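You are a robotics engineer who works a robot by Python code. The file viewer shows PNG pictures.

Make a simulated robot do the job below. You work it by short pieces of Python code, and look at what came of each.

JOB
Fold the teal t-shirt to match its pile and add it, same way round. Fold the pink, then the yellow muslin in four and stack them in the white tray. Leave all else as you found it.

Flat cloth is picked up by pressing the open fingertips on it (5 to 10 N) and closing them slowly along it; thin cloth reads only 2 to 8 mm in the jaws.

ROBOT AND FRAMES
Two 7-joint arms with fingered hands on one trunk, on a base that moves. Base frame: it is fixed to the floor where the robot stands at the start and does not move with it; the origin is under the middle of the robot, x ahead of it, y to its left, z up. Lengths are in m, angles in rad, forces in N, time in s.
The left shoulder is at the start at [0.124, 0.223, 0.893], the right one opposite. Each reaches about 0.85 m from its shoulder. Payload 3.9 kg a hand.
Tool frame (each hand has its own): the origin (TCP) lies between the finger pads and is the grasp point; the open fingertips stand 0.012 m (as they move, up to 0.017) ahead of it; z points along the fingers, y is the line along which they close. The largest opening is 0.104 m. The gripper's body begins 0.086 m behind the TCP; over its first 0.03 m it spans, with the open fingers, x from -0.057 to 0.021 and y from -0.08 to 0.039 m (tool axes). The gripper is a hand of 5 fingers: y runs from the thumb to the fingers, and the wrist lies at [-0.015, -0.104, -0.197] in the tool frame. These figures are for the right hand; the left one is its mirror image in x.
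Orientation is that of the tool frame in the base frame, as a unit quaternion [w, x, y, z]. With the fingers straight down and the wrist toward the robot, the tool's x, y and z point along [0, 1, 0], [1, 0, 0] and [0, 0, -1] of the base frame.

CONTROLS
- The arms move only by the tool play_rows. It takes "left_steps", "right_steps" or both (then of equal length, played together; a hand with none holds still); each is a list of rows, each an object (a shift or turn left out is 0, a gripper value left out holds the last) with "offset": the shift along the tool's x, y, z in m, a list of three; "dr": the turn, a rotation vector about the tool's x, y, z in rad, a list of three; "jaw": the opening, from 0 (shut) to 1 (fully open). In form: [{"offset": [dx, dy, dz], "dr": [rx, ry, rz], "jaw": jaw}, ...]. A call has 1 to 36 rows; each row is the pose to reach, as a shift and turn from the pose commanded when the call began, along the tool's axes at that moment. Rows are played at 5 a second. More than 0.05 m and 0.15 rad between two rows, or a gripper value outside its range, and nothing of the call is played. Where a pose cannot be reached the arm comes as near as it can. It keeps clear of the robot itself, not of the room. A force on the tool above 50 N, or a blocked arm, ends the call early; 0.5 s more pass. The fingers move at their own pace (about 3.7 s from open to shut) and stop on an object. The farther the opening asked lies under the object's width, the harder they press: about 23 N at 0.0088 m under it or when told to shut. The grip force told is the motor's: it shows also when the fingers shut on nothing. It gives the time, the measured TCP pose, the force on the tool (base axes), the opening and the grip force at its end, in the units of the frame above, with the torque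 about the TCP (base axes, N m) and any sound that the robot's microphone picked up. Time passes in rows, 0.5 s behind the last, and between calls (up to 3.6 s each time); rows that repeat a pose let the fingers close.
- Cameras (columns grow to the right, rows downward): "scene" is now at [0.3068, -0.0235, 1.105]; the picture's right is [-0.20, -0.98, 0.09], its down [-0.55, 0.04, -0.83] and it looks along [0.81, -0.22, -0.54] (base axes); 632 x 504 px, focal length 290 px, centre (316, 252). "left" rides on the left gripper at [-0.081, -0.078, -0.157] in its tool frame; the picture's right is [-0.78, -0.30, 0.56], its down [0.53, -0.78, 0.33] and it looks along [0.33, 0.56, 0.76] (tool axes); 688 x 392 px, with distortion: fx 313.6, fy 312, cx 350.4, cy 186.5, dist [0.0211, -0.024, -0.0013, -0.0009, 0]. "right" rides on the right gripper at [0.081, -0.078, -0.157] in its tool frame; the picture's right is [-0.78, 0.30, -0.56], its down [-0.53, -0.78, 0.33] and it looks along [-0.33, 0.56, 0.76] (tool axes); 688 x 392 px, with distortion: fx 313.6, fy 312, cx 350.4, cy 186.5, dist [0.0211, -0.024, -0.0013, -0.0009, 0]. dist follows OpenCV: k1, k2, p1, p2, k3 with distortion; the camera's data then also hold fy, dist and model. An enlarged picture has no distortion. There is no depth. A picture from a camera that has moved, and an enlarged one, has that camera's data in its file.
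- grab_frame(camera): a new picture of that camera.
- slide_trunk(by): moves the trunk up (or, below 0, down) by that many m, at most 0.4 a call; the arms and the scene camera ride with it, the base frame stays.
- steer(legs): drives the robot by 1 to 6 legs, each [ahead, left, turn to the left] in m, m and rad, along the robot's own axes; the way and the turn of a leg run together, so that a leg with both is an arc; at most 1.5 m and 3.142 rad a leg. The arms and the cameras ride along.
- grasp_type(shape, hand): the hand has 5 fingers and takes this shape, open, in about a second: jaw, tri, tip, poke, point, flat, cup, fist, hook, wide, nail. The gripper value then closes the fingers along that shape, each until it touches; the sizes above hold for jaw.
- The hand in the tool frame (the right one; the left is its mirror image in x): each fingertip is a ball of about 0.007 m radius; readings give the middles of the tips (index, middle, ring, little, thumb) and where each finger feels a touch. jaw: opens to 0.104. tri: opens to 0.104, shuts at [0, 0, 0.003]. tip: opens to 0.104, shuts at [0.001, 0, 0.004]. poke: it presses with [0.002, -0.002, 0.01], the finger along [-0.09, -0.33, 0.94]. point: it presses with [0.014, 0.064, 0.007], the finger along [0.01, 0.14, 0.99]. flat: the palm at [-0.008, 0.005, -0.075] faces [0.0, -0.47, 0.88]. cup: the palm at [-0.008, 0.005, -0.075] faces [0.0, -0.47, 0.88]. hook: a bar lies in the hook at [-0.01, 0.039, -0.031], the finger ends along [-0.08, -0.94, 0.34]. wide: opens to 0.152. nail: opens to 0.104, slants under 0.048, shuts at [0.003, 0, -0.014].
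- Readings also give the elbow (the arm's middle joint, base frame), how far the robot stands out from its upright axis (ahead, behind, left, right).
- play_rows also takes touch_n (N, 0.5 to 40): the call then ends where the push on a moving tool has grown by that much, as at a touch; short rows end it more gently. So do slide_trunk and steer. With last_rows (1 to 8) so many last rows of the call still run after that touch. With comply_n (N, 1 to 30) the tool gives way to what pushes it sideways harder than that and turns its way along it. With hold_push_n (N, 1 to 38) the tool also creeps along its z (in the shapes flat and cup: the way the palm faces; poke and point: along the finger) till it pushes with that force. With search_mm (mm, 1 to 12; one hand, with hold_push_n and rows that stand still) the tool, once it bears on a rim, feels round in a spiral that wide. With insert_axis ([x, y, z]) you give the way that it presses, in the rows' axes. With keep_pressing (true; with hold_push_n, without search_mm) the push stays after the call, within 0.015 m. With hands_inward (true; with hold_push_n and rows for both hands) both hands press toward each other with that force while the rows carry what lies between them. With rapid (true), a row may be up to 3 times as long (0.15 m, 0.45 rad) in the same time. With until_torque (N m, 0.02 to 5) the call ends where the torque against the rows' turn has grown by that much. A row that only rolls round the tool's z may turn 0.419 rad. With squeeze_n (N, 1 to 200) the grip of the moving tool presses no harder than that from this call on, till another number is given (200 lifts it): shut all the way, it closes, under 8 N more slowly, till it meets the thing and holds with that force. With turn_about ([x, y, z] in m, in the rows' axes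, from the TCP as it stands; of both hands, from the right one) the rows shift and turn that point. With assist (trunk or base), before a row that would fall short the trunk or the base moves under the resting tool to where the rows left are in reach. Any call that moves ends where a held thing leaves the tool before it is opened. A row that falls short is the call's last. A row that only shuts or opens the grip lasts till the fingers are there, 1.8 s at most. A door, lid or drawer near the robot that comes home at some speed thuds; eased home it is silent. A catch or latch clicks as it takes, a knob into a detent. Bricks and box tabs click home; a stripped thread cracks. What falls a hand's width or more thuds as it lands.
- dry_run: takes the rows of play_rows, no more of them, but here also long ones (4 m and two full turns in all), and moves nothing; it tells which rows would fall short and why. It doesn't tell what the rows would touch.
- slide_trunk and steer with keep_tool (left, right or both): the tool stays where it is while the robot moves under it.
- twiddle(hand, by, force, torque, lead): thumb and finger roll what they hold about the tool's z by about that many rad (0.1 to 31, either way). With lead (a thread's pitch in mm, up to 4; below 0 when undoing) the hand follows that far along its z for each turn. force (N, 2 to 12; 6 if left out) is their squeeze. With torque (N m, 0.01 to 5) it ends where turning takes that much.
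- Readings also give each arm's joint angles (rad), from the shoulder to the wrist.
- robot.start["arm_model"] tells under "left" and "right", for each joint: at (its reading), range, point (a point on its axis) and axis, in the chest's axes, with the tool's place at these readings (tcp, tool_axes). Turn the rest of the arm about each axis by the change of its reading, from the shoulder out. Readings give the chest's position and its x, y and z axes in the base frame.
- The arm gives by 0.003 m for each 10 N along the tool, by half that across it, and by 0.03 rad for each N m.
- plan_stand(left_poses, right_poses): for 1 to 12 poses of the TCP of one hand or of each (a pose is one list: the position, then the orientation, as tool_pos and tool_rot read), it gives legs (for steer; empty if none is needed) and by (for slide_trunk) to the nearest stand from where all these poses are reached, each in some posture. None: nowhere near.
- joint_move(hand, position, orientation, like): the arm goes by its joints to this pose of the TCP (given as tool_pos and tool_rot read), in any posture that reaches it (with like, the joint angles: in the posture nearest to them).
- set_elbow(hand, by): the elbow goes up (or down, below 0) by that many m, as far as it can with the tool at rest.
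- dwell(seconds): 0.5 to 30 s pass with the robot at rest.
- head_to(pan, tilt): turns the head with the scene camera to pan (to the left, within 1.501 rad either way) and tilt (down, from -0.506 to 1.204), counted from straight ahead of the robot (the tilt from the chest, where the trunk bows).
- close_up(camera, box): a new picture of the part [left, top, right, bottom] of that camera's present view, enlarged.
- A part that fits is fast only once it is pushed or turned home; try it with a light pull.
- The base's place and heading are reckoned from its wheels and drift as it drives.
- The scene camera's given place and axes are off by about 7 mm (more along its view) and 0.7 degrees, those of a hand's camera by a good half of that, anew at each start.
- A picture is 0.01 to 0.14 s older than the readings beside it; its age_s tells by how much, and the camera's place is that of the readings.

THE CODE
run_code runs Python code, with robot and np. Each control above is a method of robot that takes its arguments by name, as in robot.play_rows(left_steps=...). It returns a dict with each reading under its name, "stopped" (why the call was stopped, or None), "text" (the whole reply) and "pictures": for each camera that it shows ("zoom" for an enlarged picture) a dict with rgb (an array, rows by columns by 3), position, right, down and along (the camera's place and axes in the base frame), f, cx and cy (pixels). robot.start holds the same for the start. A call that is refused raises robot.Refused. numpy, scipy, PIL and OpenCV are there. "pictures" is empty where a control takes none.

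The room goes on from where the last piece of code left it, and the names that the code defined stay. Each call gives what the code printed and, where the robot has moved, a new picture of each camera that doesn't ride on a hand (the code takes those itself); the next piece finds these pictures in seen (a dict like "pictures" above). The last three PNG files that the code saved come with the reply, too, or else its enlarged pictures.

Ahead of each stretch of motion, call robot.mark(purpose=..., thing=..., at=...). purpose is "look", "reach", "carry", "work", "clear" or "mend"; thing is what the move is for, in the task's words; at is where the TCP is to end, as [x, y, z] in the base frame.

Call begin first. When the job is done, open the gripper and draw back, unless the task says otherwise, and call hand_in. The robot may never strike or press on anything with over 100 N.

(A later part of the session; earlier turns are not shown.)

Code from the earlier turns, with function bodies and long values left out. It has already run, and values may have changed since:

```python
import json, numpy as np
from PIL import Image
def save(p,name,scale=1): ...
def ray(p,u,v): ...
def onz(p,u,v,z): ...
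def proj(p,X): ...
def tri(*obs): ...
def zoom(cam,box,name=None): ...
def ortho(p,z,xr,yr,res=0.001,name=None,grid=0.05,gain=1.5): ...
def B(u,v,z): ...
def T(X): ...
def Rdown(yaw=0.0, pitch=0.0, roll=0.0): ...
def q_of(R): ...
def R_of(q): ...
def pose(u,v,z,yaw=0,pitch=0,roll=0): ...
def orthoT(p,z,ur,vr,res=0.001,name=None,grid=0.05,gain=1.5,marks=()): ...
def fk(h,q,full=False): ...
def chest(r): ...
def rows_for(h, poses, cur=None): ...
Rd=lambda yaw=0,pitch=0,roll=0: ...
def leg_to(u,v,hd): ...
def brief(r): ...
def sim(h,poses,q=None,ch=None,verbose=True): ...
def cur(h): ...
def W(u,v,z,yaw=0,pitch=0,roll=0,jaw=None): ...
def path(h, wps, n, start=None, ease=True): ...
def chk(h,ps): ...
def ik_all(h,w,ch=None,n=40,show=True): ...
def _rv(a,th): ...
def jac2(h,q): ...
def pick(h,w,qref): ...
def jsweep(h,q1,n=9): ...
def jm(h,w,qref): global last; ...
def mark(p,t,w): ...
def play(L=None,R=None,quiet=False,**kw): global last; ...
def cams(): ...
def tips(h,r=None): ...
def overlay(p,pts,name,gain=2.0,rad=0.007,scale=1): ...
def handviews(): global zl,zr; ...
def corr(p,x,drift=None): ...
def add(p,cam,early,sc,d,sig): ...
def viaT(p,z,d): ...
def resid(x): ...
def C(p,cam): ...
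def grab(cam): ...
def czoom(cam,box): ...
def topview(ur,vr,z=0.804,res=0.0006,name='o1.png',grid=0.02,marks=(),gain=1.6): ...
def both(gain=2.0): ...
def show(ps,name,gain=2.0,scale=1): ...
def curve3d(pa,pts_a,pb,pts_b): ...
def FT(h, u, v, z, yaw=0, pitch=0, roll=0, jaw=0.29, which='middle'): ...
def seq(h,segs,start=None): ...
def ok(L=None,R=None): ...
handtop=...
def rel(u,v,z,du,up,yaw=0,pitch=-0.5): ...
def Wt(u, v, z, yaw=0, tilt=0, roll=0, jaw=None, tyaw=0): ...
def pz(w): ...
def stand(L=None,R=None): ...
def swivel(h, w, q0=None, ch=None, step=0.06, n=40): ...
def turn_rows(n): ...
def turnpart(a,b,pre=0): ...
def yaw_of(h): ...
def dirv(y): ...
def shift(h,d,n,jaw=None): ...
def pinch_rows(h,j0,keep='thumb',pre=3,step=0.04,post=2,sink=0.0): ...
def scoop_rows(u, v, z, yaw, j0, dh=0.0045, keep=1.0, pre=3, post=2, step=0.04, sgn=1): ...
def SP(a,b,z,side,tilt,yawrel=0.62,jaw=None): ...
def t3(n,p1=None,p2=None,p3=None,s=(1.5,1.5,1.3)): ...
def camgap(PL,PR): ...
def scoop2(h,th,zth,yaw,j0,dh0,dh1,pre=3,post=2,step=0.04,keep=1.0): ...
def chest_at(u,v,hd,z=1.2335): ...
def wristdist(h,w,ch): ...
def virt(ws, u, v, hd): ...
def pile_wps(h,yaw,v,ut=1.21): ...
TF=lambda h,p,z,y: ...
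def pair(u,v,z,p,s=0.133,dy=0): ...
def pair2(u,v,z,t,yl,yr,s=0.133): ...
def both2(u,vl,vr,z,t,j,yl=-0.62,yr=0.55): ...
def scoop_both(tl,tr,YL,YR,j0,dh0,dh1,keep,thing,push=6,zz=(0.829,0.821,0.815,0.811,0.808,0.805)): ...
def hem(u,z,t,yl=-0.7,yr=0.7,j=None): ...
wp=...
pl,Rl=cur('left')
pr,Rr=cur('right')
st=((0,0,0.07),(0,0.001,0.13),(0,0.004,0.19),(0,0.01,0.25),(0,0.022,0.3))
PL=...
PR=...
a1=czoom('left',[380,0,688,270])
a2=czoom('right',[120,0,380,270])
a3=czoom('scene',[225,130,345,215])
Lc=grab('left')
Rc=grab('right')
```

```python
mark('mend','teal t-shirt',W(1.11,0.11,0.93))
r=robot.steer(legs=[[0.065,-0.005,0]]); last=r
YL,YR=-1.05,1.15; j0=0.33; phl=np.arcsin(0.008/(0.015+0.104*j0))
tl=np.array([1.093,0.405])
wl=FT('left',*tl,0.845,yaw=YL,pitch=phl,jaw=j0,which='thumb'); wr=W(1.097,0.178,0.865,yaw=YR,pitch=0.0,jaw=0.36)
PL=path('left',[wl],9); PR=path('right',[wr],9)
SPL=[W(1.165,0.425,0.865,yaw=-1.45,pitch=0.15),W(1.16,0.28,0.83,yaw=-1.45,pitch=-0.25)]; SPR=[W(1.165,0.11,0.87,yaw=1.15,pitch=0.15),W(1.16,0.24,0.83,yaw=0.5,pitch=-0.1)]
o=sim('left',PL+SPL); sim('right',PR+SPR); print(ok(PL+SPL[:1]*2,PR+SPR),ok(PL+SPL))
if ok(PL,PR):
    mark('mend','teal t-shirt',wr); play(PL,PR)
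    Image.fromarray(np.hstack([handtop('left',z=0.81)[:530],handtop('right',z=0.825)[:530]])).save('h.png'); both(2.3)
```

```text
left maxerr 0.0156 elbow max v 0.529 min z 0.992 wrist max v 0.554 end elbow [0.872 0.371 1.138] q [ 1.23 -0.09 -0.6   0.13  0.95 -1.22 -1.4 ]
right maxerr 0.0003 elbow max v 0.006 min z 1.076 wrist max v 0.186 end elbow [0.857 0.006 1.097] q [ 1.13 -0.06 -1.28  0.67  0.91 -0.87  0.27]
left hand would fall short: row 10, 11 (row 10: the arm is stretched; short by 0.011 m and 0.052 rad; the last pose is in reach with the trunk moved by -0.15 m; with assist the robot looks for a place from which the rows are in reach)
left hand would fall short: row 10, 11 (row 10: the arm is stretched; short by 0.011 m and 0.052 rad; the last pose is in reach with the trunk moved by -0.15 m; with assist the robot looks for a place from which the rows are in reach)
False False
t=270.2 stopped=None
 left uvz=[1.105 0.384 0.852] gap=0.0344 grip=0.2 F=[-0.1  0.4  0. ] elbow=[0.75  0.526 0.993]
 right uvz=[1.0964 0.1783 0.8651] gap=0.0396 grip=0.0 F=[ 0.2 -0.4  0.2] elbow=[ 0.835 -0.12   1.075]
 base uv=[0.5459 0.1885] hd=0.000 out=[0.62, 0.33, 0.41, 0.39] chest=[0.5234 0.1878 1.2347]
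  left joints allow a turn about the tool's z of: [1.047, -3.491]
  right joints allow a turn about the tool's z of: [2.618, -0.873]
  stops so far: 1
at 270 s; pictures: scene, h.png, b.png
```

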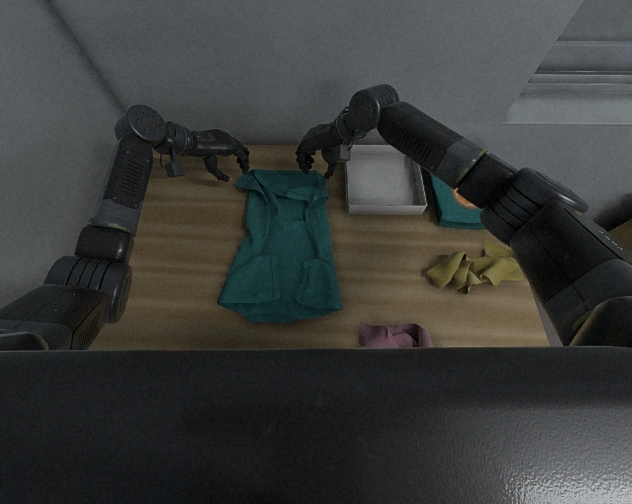

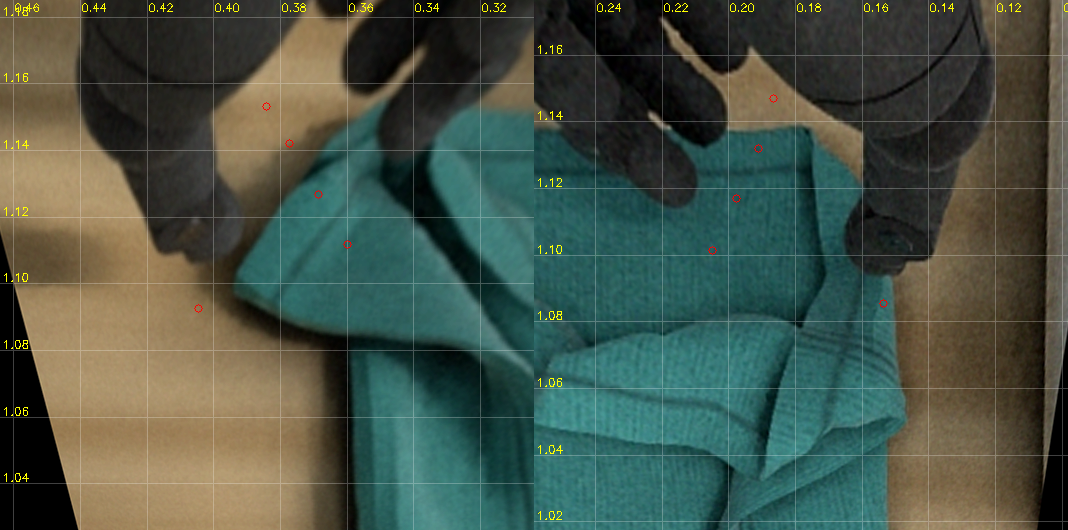

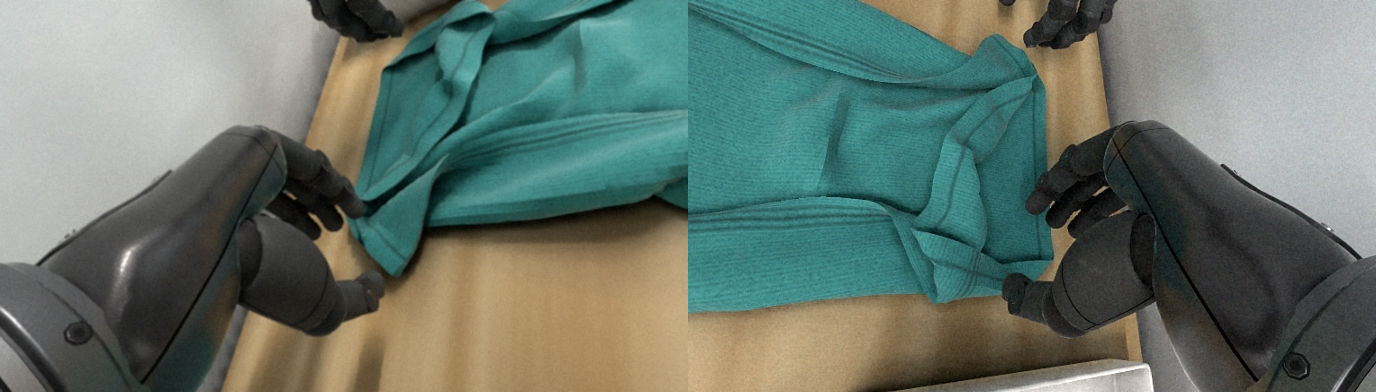

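```python
YR=1.25
PR=path('right',[W(1.092,0.171,0.84,yaw=YR,jaw=0.3),W(1.091,0.169,0.819,yaw=YR,jaw=0.3)],6)+[W(1.091,0.169,0.819,yaw=YR,jaw=0)]*3
mark('mend','teal t-shirt',PR[-1]); r=play(None,PR); print(r['right_fingertips'])
r=scoop_both(np.array([1.095,0.4025]),None,YL,None,0.29,0.011,0.007,0.5,'teal t-shirt')
show([czoom('left',[250,130,560,340]),czoom('right',[130,130,440,340])],'h.png',2.4)
```

```text
t=273.9 stopped=None
 left uvz=[1.105  0.3841 0.8519] gap=0.0344 grip=0.0 F=[-0.1  0.6  0.1] elbow=[0.75  0.526 0.993]
 right uvz=[1.0916 0.1688 0.8186] gap=0.0000 grip=23.6 F=[ 0.1 -0.5  0.4] elbow=[ 0.827 -0.111  1.057]
 base uv=[0.5458 0.1885] hd=0.000 out=[0.62, 0.33, 0.41, 0.38] chest=[0.5235 0.1879 1.2347]
  left_mean force: [0.02, 0.39, 0.06]
  right_mean force: [-0.22, -0.36, 0.29]
  right joints allow a turn about the tool's z of: [2.618, -0.698]
  stops so far: 1
[[0.0059, 0.005, 0.0043], [-0.0101, 0.0054, 0.0048], [-0.0284, 0.0001, -0.0004], [-0.0434, 0.0005, -0.0124], [-0.0014, -0.0034, 0.0038]]
thumb [1.0955 0.4027 0.8105]
t=278.9 stopped=None
 left uvz=[1.111  0.3765 0.8093] gap=0.0074 grip=23.3 F=[-1.4  0.8  4.7] elbow=[0.737 0.509 0.976]
 right uvz=[1.0912 0.1688 0.8187] gap=0.0000 grip=22.9 F=[-0.1 -0.4  0. ] elbow=[ 0.827 -0.111  1.057]
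 base uv=[0.5458 0.1885] hd=0.000 out=[0.62, 0.34, 0.4, 0.38] chest=[0.5225 0.1877 1.2347]
  left_mean force: [-1.04, 1.2, 4.68]
  right_mean force: [-0.07, -0.28, -0.04]
  left joints allow a turn about the tool's z of: [0.698, -1.571]
  stops so far: 1
at 279 s; pictures: scene, h.png
```

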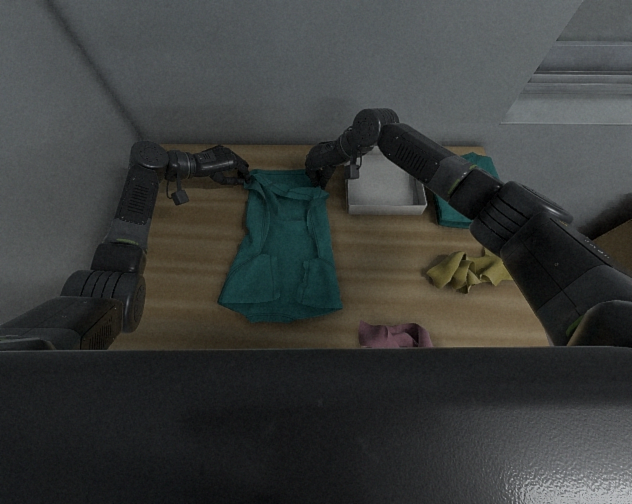

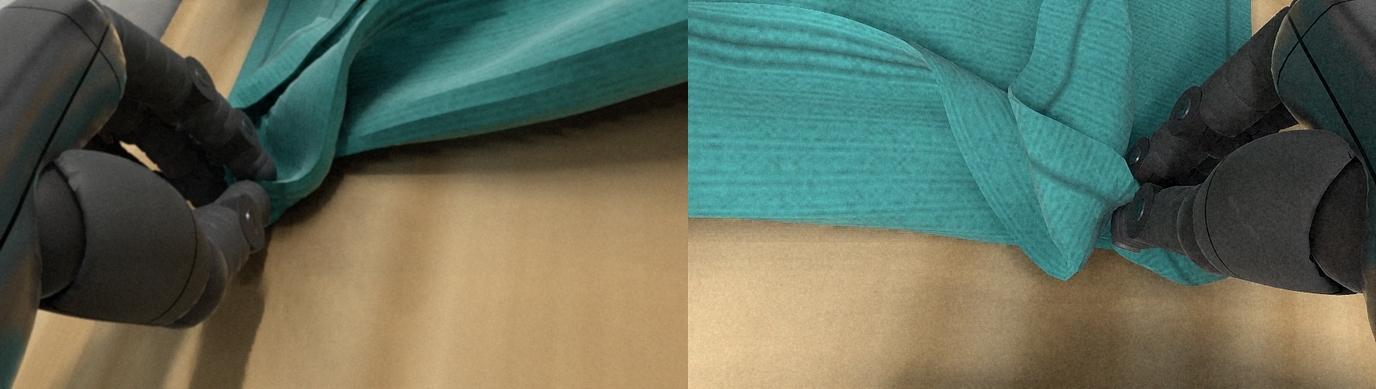

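```python
PL=path('left',[W(1.115,0.382,0.85,yaw=-1.05,pitch=0.3),W(1.14,0.40,0.885,yaw=-1.1,pitch=0.25),W(1.152,0.412,0.888,yaw=-1.1,pitch=0.25)],13)
PR=path('right',[W(1.10,0.163,0.855,yaw=1.25,pitch=0.05),W(1.135,0.135,0.885,yaw=1.25,pitch=0.15),W(1.152,0.122,0.888,yaw=1.2,pitch=0.2)],13)
if ok(PL,PR):
    mark('mend','teal t-shirt',PR[-1]); play(PL,PR); both(2.3); show([czoom('scene',[200,130,360,330])],'h3.png',2.2,1.4)
```

```text
t=281.0 stopped=stopped in row 8 (left hand): the held thing left the tool; the commanded pose is now the measured one
 left uvz=[1.1252 0.3883 0.8682] gap=0.0000 grip=7.3 F=[-0.3  0.2  0. ] elbow=[0.761 0.524 1.001]
 right uvz=[1.1194 0.1474 0.8758] gap=0.0000 grip=22.8 F=[-0.1  0.1  0. ] elbow=[ 0.83  -0.13   1.072]
 base uv=[0.5458 0.1885] hd=0.000 out=[0.63, 0.33, 0.4, 0.4] chest=[0.5239 0.1876 1.2347]
  left joints allow a turn about the tool's z of: [0.873, -3.491]
  right joints allow a turn about the tool's z of: [2.967, -0.698]
  stops so far: 1
  stopped in row 8 (left hand): the held thing left the tool; the commanded pose is now the measured one
at 282 s; pictures: scene, b.png, h3.png
```

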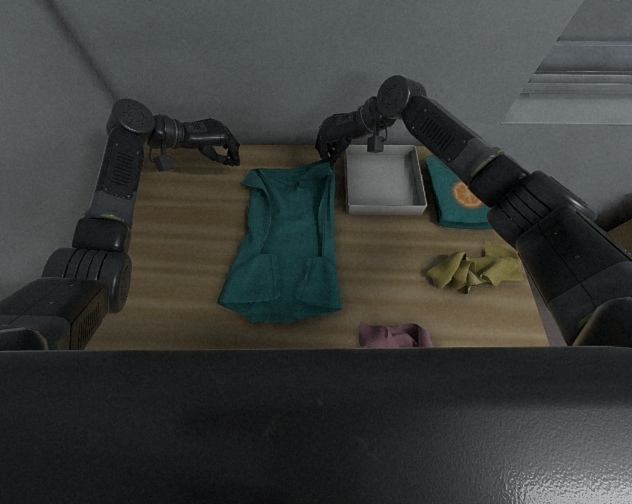

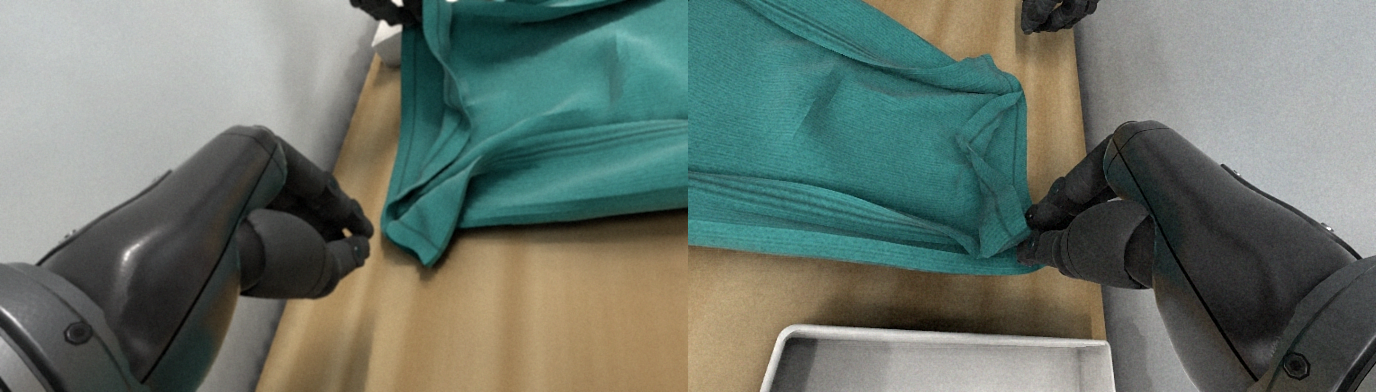

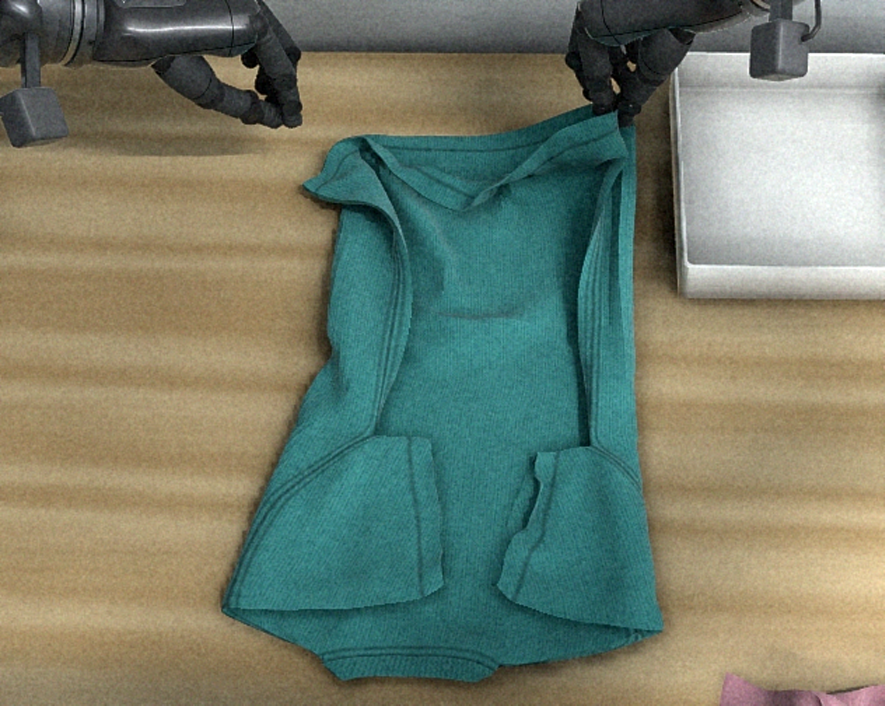

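```python
j0=0.36; phl=np.arcsin(0.009/(0.015+0.104*j0)); tl=np.array([1.092,0.404]); YL=-1.1
PL=path('left',[FT('left',*tl,0.842,yaw=YL,pitch=phl,jaw=j0,which='thumb')],8)
mark('mend','teal t-shirt',PL[-1]); play(PL,None); handtop('left',z=0.81,name='t.png'); show([czoom('left',[250,130,560,340])],'h.png',2.4)
```

```text
t=283.5 stopped=None
 left uvz=[1.1036 0.3813 0.8502] gap=0.0360 grip=0.1 F=[-0.1  0.2  0.1] elbow=[0.751 0.526 0.994]
 right uvz=[1.1191 0.1472 0.8759] gap=0.0000 grip=23.0 F=[-0.2 -0.4 -0.3] elbow=[ 0.83  -0.13   1.072]
 base uv=[0.5458 0.1885] hd=0.000 out=[0.63, 0.33, 0.41, 0.4] chest=[0.5235 0.1877 1.2347]
  left joints allow a turn about the tool's z of: [1.047, -3.491]
  stops so far: 1
at 284 s; pictures: scene, t.png, h.png
```

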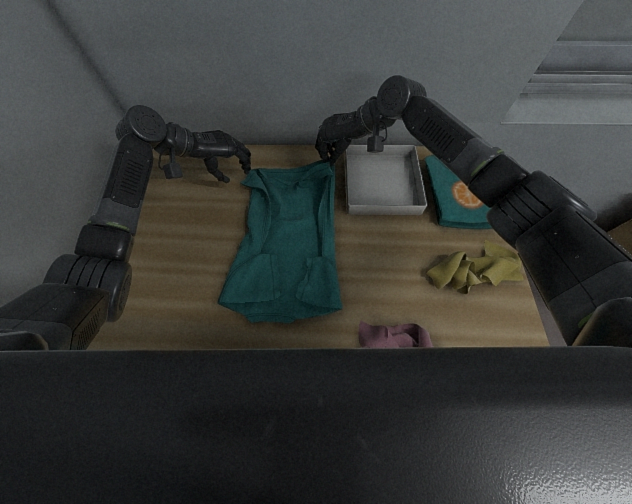

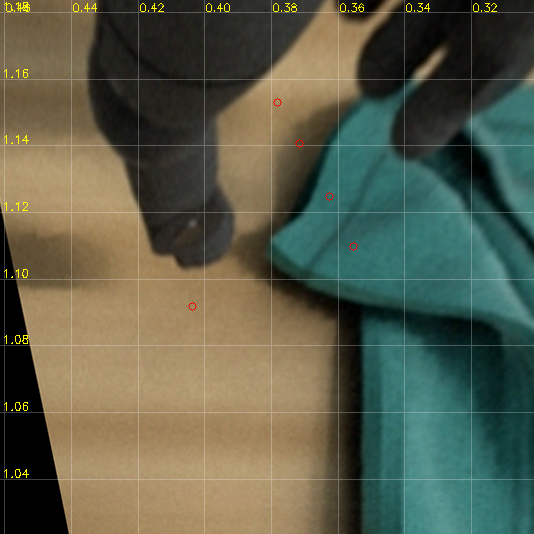

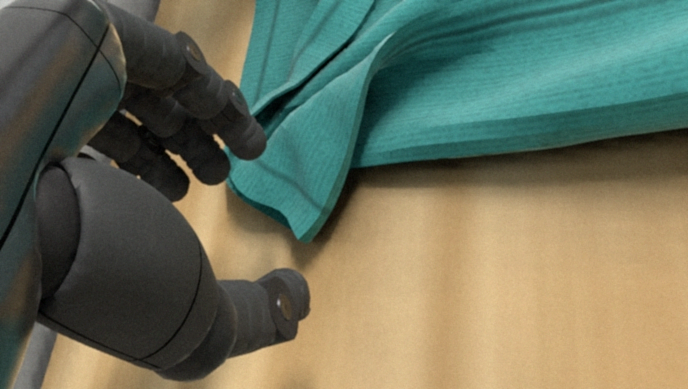

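```python
a1=czoom('left',[250,130,560,340]); a3=czoom('scene',[232,155,292,203]); a2=czoom('right',[230,20,370,130])
show([a3,a2],'h.png',2.4)
```

```text
at 285 s; pictures: h.png
```

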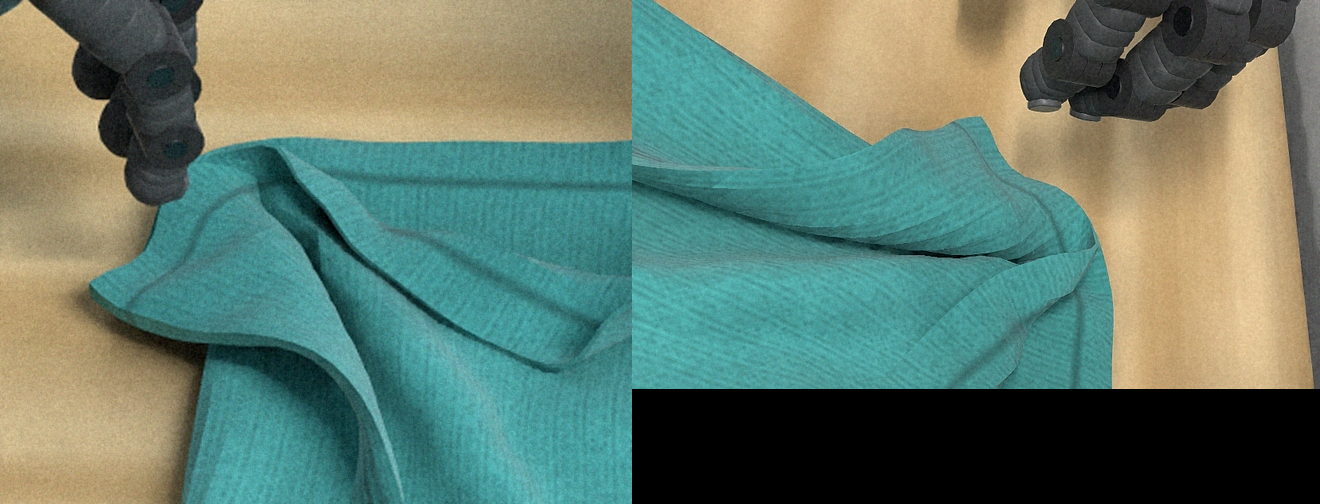

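```python
for n,s_,l_,r_ in [('tip',(90,287),(303,241),(978-632,117)),('stitch',(127,307),(328,213),(955-632,123)),('crest',(310,345),(375,60),(800-632,165)),('Lgrip',(272,147),(250,112),(1097-632,248))]:
    X,e=tri((a3,*s_),(a1,*l_),(a2,*r_)); print(n,T(X),e)
```

```text
tip [1.1079 0.3815 0.8113] [0.0007, 0.0003, 0.0009]
stitch [1.0994 0.3711 0.8126] [0.0015, 0.0012, 0.0004]
crest [1.0684 0.3185 0.8274] [0.0075, 0.0072, 0.0145]
Lgrip [1.1379 0.332  0.8267] [0.0039, 0.0045, 0.0031]
at 285 s; pictures: none, as the robot has not moved
```

```python
YL=-1.3
ph=np.arcsin(0.014/(0.015+0.104*0.38)); tl=np.array([1.103,0.391])
play(path('left',[FT('left',*tl,0.836,yaw=YL,pitch=ph,jaw=0.38,which='thumb')],3),None,quiet=True)
r=scoop_both(tl,None,YL,None,0.38,0.014,0.009,0.3,'teal t-shirt',push=5)
h0=czoom('left',[250,130,560,340])
p=T(last['left_tool_pos'])
PL=path('left',[W(p[0]+0.005,p[1]+0.004,0.85,yaw=-1.2,pitch=0.35),W(1.135,0.378,0.878,yaw=-1.12,pitch=0.28)],8)
mark('mend','teal t-shirt',PL[-1]); play(PL,None); show([h0,czoom('left',[250,130,560,340])],'h.png',2.4); show([czoom('scene',[200,130,360,330])],'h3.png',2.2,1.4)
```

```text
thumb [1.1032 0.3919 0.811 ]
t=291.3 stopped=None
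 left uvz=[1.1124 0.3577 0.8096] gap=0.0048 grip=23.0 F=[-0.1  0.3  3.8] elbow=[0.786 0.494 1.011]
 right uvz=[1.1189 0.1471 0.876 ] gap=0.0000 grip=22.8 F=[ 0.  -0.5  0. ] elbow=[ 0.83  -0.13   1.072]
 base uv=[0.5459 0.1885] hd=0.000 out=[0.63, 0.34, 0.41, 0.4] chest=[0.5232 0.1874 1.2347]
  left_mean force: [-0.35, 0.31, 3.53]
  right_mean force: [-0.02, -0.24, -0.25]
  left joints allow a turn about the tool's z of: [0.175, -3.665]
  stops so far: 1
t=293.0 stopped=stopped in row 6 (left hand): the held thing left the tool; the commanded pose is now the measured one
 left uvz=[1.124  0.3679 0.8609] gap=0.0002 grip=22.9 F=[-0.3 -0.1  0.2] elbow=[0.77  0.513 1.004]
 right uvz=[1.1191 0.1471 0.8759] gap=0.0000 grip=22.9 F=[-0.1 -0.4 -0.3] elbow=[ 0.83  -0.13   1.072]
 base uv=[0.5459 0.1885] hd=0.000 out=[0.63, 0.33, 0.39, 0.4] chest=[0.5236 0.1876 1.2347]
  left joints allow a turn about the tool's z of: [0.698, -3.491]
  stops so far: 1
  stopped in row 6 (left hand): the held thing left the tool; the commanded pose is now the measured one
at 293 s; pictures: scene, h.png, h3.png
```

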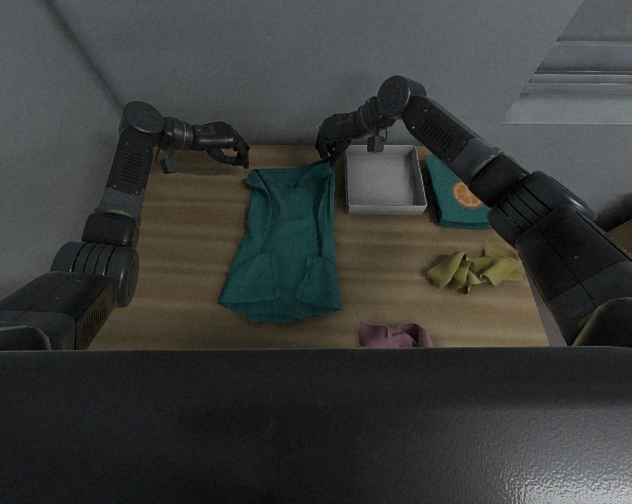

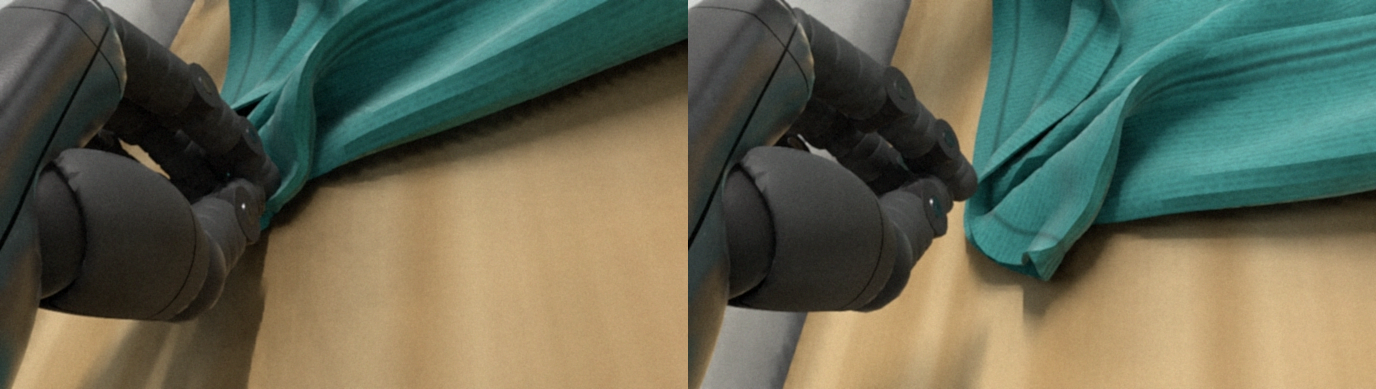

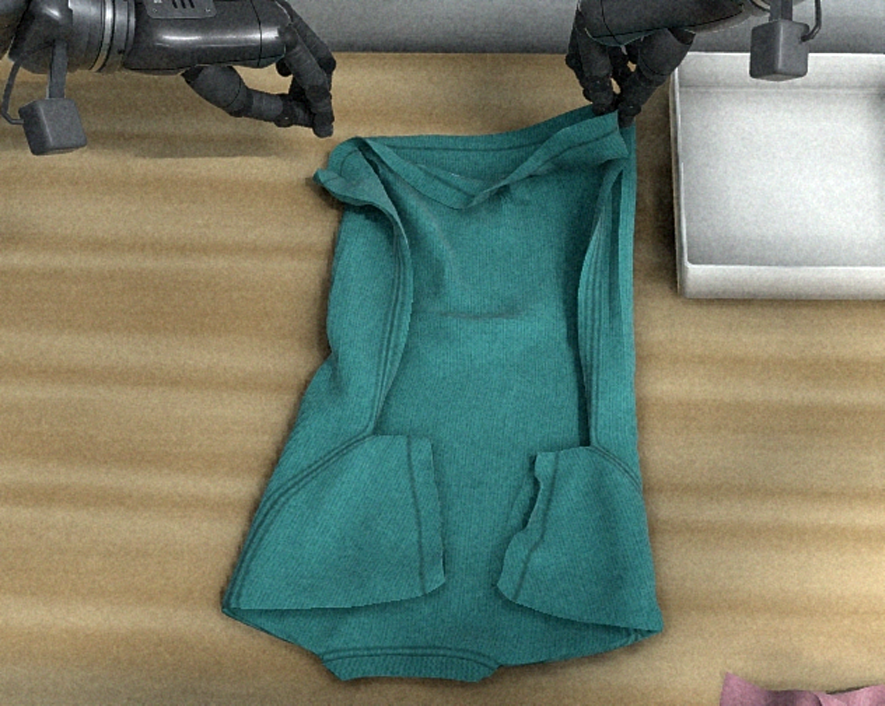

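```python
print(last['left_fingertips'])
a1=czoom('left',[330,170,480,310]); a3=czoom('scene',[232,155,292,203]); a2=czoom('right',[230,20,370,130])
show([a3,a2],'h.png',2.4); show([a1],'h1.png',2.4)
```

```text
[[-0.0078, 0.0088, 0.0038], [0.0104, 0.0041, 0.002], [0.0278, 0.0035, 0.0004], [0.0424, 0.005, -0.0117], [-0.0007, 0.0069, -0.0028]]
at 293 s; pictures: h.png, h1.png
```

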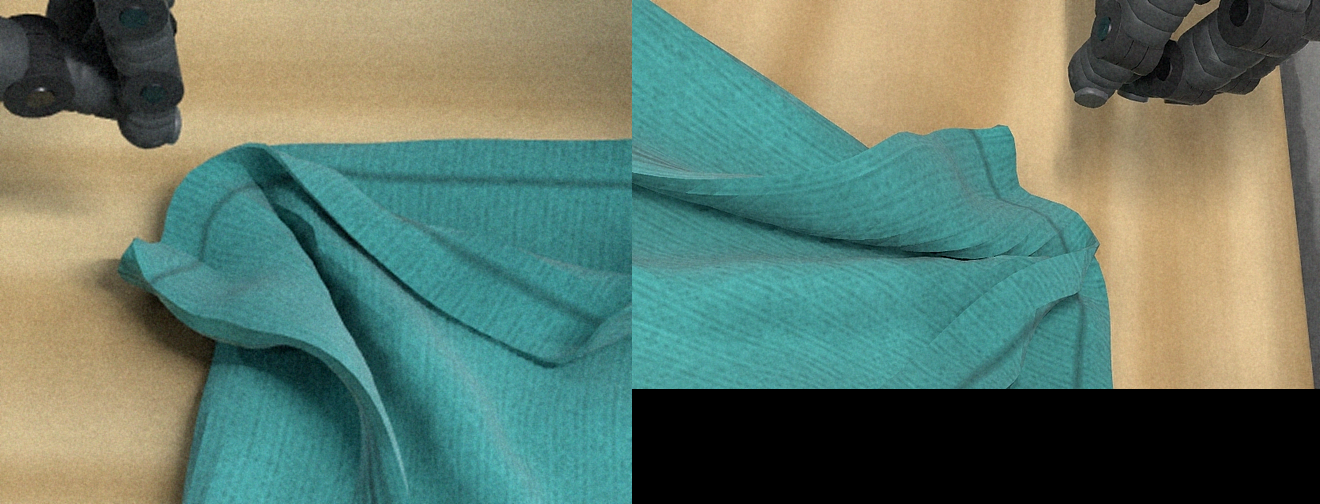

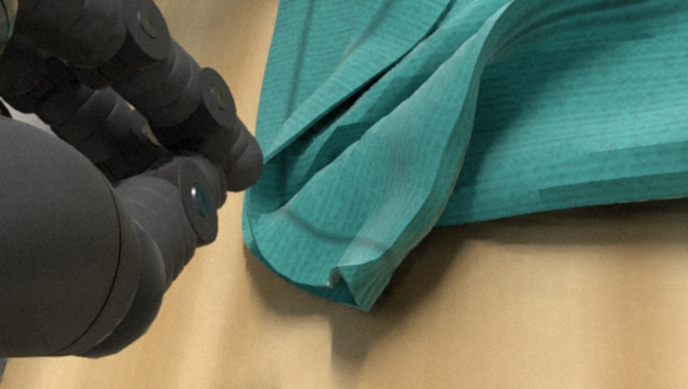

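```python
for n,s_,l_,r_ in [('tip',(135,240),(335,268),(1005-632,126))]:
    X,e=tri((a3,*s_),(a1,*l_),(a2,*r_)); print(n,T(X),e)
YL=-1.05; j0=0.36; tl=np.array([1.091,0.389]); S=scoop2('left',tl,0.8128,YL,j0,0.013,0.007,keep=0.5,pre=1,post=1)
ph=np.arcsin(0.013/(0.015+0.104*j0))
PL=path('left',[FT('left',tl[0]+0.004,tl[1]+0.002,0.845,yaw=YL,pitch=ph,jaw=j0,which='thumb'),S[0]],11)+S[1:]
print(chk('left',PL),T(S[-1][0]))
if ok(PL):
    mark('mend','teal t-shirt',PL[-1]); r=play(PL,None); print(r['left_fingertips']); h0=czoom('left',[250,130,560,340])
    p=T(last['left_tool_pos'])
    PL=path('left',[W(p[0]+0.005,p[1]+0.004,0.85,yaw=-1.05,pitch=0.3),W(1.135,0.378,0.878,yaw=-1.1,pitch=0.26)],8)
    mark('mend','teal t-shirt',PL[-1]); r=play(PL,None); print(r['left_fingertips']); show([h0,czoom('left',[250,130,560,340])],'h.png',2.4); show([czoom('scene',[200,130,360,330])],'h3.png',2.2,1.4)
```

```text
tip [1.1129 0.3685 0.8227] [0.0008, 0.0014, 0.0021]
(np.float64(0.0079), 0.035) [1.1074 0.3604 0.8193]
t=297.5 stopped=None
 left uvz=[1.1072 0.3604 0.8193] gap=0.0000 grip=6.4 F=[-0.3  0.2  0.1] elbow=[0.732 0.508 0.973]
 right uvz=[1.1191 0.1471 0.8759] gap=0.0000 grip=23.2 F=[-0.  -0.3 -0.3] elbow=[ 0.83  -0.13   1.072]
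 base uv=[0.5458 0.1885] hd=0.000 out=[0.63, 0.33, 0.39, 0.4] chest=[0.5234 0.1876 1.2347]
  left joints allow a turn about the tool's z of: [0.873, -1.571]
  stops so far: 1
[[-0.0056, 0.0035, 0.0047], [0.0106, 0.0031, 0.0041], [0.0274, 0.0008, 0.0005], [0.0431, 0.0018, -0.0121], [-0.0001, -0.0101, 0.0043]]
t=299.7 stopped=None
 left uvz=[1.1349 0.3777 0.8783] gap=0.0000 grip=23.1 F=[-0.3  0.3  0.2] elbow=[0.774 0.518 1.01 ]
 right uvz=[1.1191 0.1472 0.8759] gap=0.0000 grip=22.9 F=[-0.1 -0.3 -0.3] elbow=[ 0.83  -0.13   1.072]
 base uv=[0.5458 0.1885] hd=0.000 out=[0.64, 0.33, 0.4, 0.4] chest=[0.5237 0.1876 1.2347]
  left joints allow a turn about the tool's z of: [0.698, -3.491]
  stops so far: 1
[[-0.0057, 0.0023, 0.0041], [0.0098, 0.0019, 0.004], [0.0278, 0.0, 0.0019], [0.043, 0.0004, -0.0117], [0.0012, -0.007, 0.0028]]
at 300 s; pictures: scene, h.png, h3.png
```

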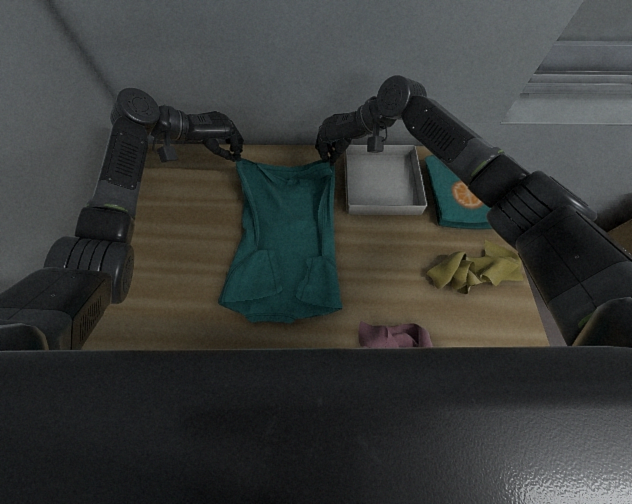

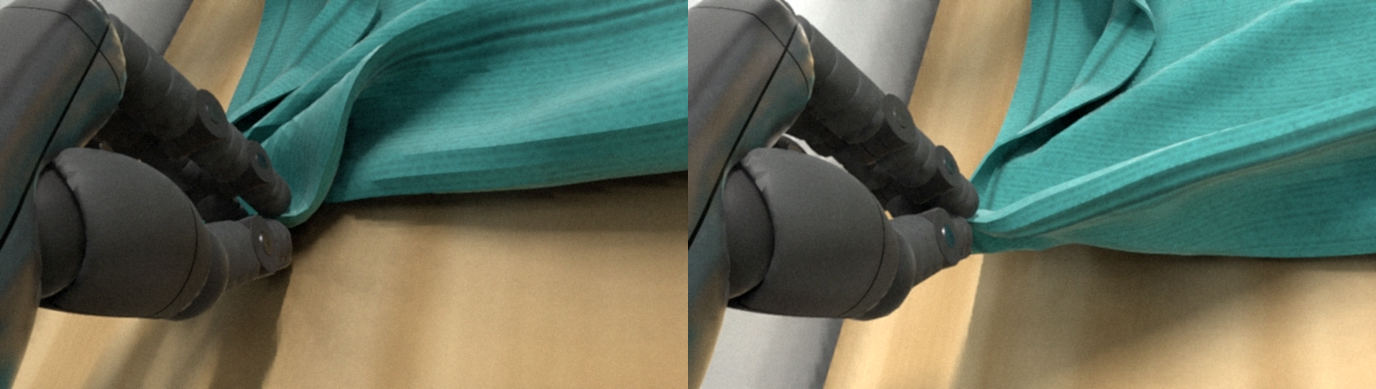

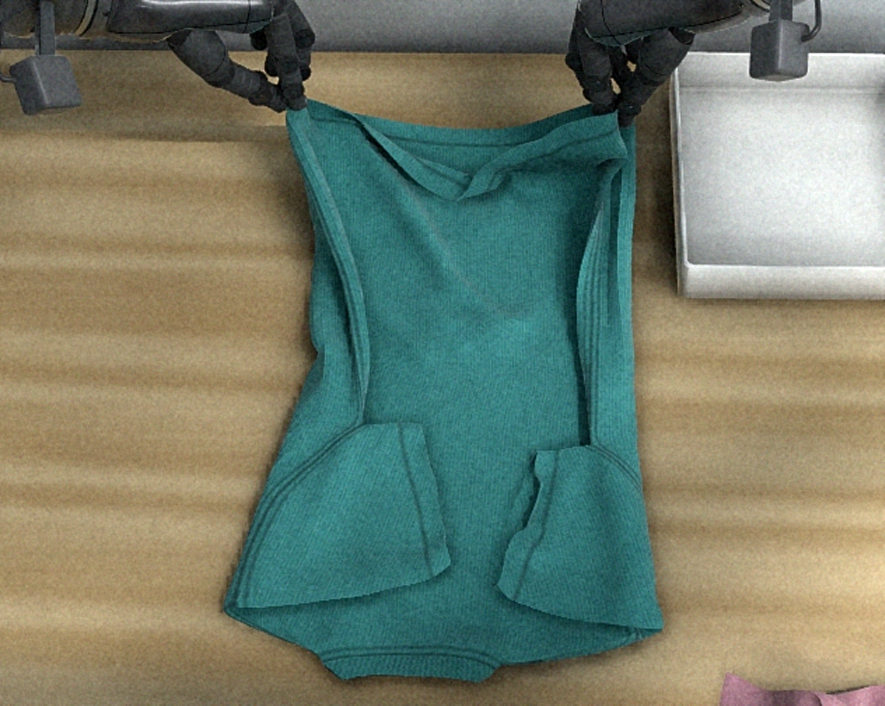

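```python
PL=path('left',[W(1.158,0.405,0.885,yaw=-1.1,pitch=0.28)],8)
PR=path('right',[W(1.158,0.122,0.885,yaw=1.2,pitch=0.2)],8)
if ok(PL,PR):
    mark('mend','teal t-shirt',PR[-1]); play(PL,PR); both(2.3); show([czoom('scene',[200,130,360,330])],'h3.png',2.2,1.4)
```

```text
t=301.9 stopped=None
 left uvz=[1.158  0.405  0.8848] gap=0.0000 grip=23.2 F=[-0.4 -0.2 -0.2] elbow=[0.798 0.52  1.037]
 right uvz=[1.1587 0.1221 0.8854] gap=0.0000 grip=23.1 F=[-0.1 -0.  -0.3] elbow=[ 0.836 -0.123  1.077]
 base uv=[0.5458 0.1885] hd=0.000 out=[0.67, 0.33, 0.42, 0.39] chest=[0.524  0.1876 1.2347]
  left joints allow a turn about the tool's z of: [0.349, -3.142]
  right joints allow a turn about the tool's z of: [2.793, -0.349]
  stops so far: 1
at 302 s; pictures: scene, b.png, h3.png
```

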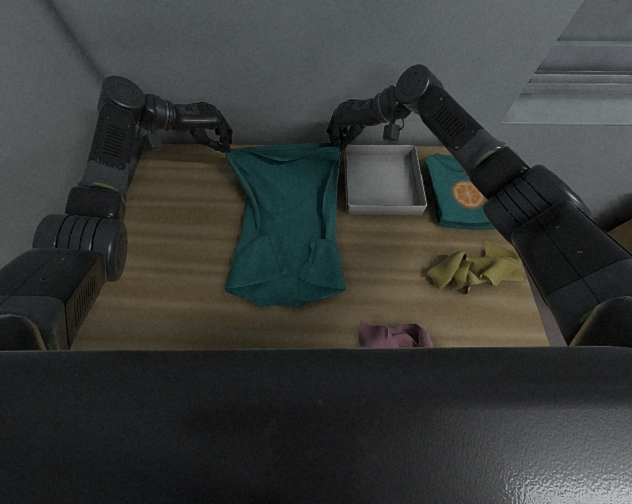

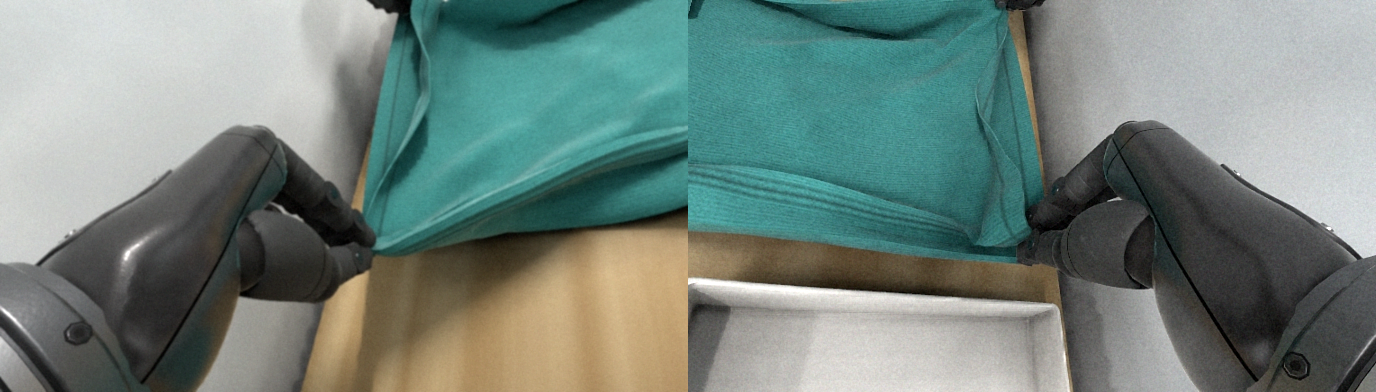

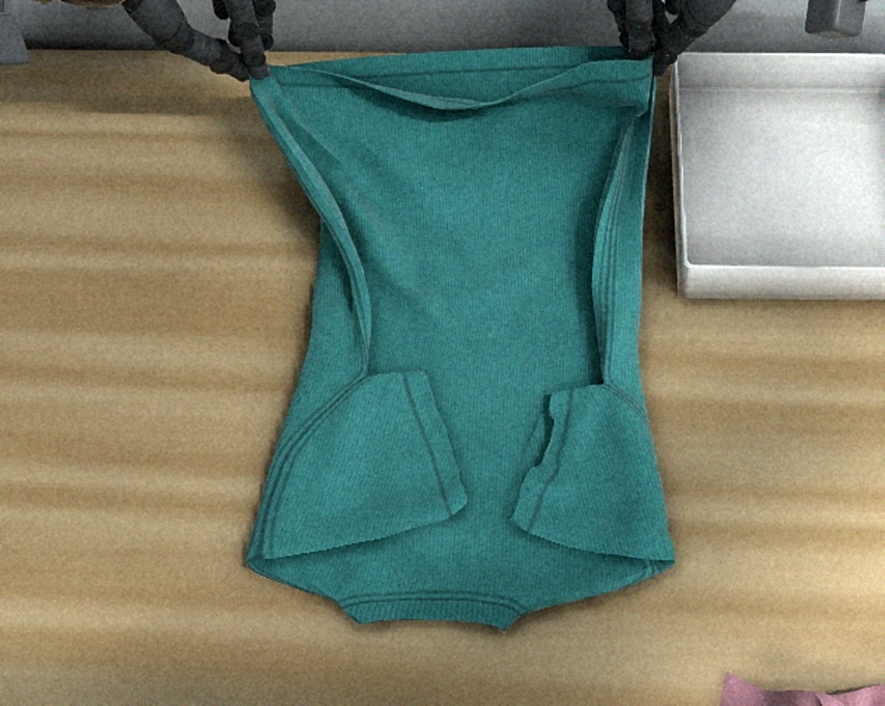

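```python
robot.mark(purpose='mend',thing='teal t-shirt',at=last['right_tool_pos'])
r=robot.steer(legs=[[0.045,0,0]],keep_tool='both'); last=r; brief(r)
PL=path('left',[W(1.172,0.398,0.845,yaw=-1.1,pitch=0.25),W(1.175,0.392,0.838,yaw=-1.1,pitch=0.22)],14)
PR=path('right',[W(1.168,0.128,0.862,yaw=1.15,pitch=0.18),W(1.175,0.175,0.858,yaw=0.9,pitch=0.05),W(1.178,0.228,0.83,yaw=0.6,pitch=-0.1)],14)
sim('right',PR)
if ok(PL,PR):
    mark('mend','teal t-shirt',PR[-1]); play(PL,PR); both(2.3); topview((0.72,1.25),(0.08,0.48),z=0.81,res=0.0005)
```

```text
t=303.7 stopped=None
 left uvz=[1.1589 0.405  0.8843] gap=0.0000 grip=22.9 F=[ 0.  -0.1 -0.2] elbow=[0.8   0.539 1.004]
 right uvz=[1.1589 0.1218 0.8841] gap=0.0000 grip=22.7 F=[ 0.4  0.3 -0.5] elbow=[ 0.853 -0.163  1.059]
 base uv=[0.5914 0.1884] hd=0.006 out=[0.62, 0.33, 0.42, 0.43] chest=[0.5701 0.1877 1.2347]
  stops so far: 1
right maxerr 0.0003 elbow max v -0.032 min z 1.055 wrist max v 0.168 end elbow [ 0.892 -0.032  1.07 ] q [ 1.03  0.05 -1.17  0.92  0.81 -0.96  0.22]
t=307.2 stopped=None
 left uvz=[1.174  0.3924 0.8381] gap=0.0000 grip=22.9 F=[-0.4  0.1  0. ] elbow=[0.817 0.518 1.008]
 right uvz=[1.1764 0.229  0.8304] gap=0.0000 grip=23.2 F=[ 0.1 -0.5  0. ] elbow=[ 0.888 -0.034  1.067]
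 base uv=[0.5909 0.1883] hd=0.006 out=[0.64, 0.33, 0.4, 0.3] chest=[0.5679 0.1888 1.2347]
  left joints allow a turn about the tool's z of: [0.524, -3.316]
  right joints allow a turn about the tool's z of: [1.222, -0.698]
  stops so far: 1
at 307 s; pictures: scene, b.png, o1.png
```

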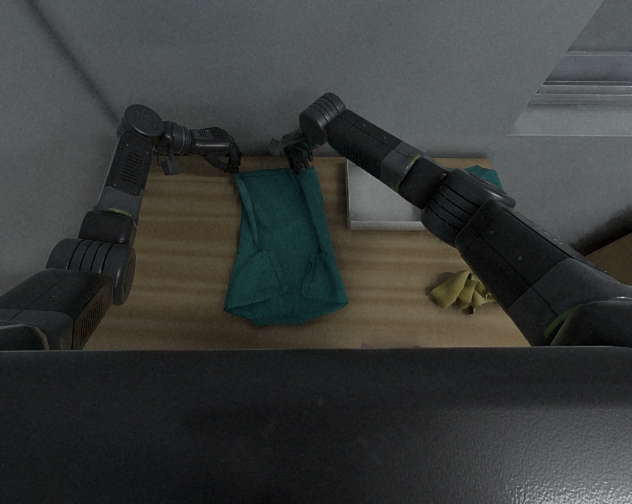

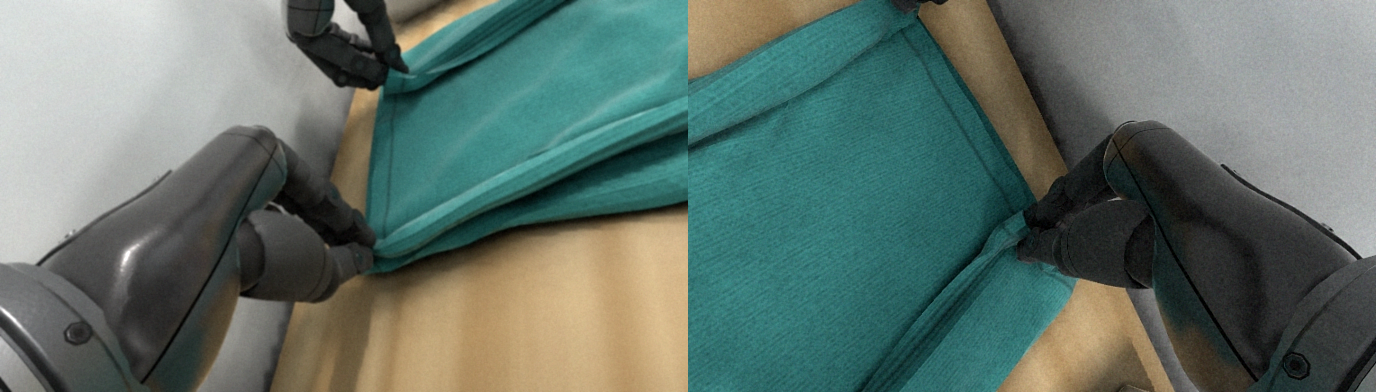

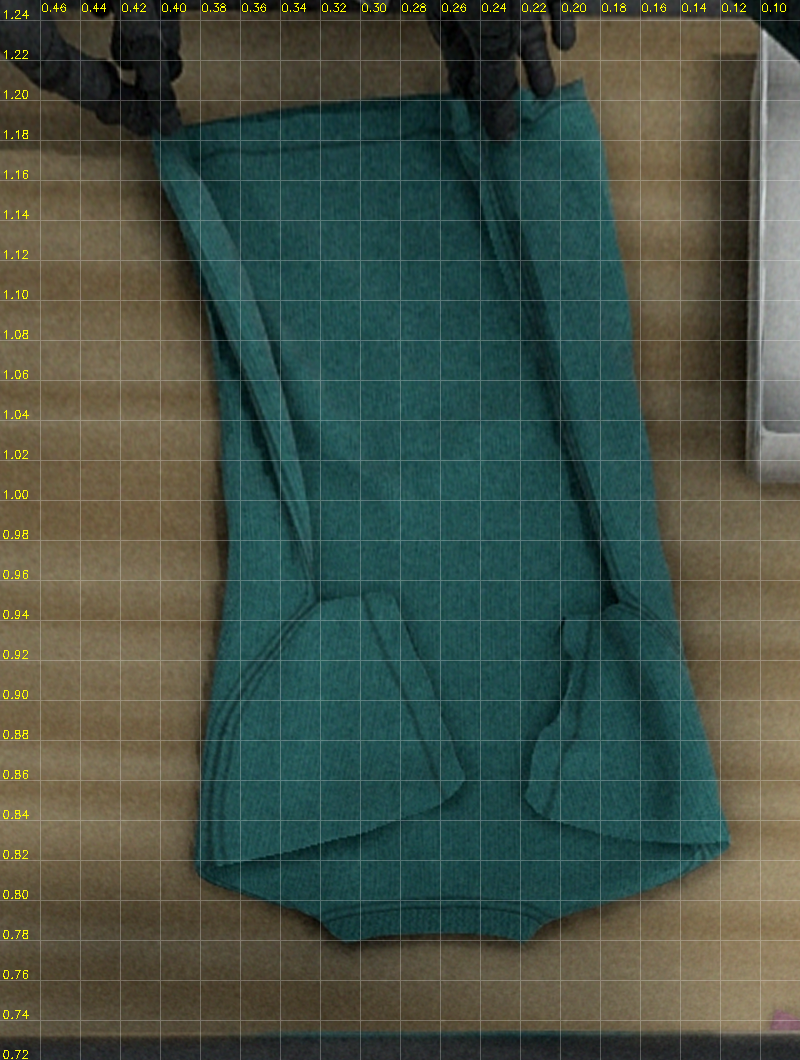

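```python
zz=topview((0.70,1.28),(0.0,0.55),res=0.0006,marks=[T(t) for h in('left','right') for t in tips(h)])
both()
s=grab('scene'); show([s],'s.png',gain=1.5,scale=1.5)
brief(last)
```

```text
t=307.2 stopped=None
 left uvz=[1.174  0.3924 0.8381] gap=0.0000 grip=22.9 F=[-0.4  0.1  0. ] elbow=[0.817 0.518 1.008]
 right uvz=[1.1764 0.229  0.8304] gap=0.0000 grip=23.2 F=[ 0.1 -0.5  0. ] elbow=[ 0.888 -0.034  1.067]
 base uv=[0.5909 0.1883] hd=0.006 out=[0.64, 0.33, 0.4, 0.3] chest=[0.5679 0.1888 1.2347]
  left joints allow a turn about the tool's z of: [0.524, -3.316]
  right joints allow a turn about the tool's z of: [1.222, -0.698]
  stops so far: 1
at 307 s; pictures: o1.png, b.png, s.png
```

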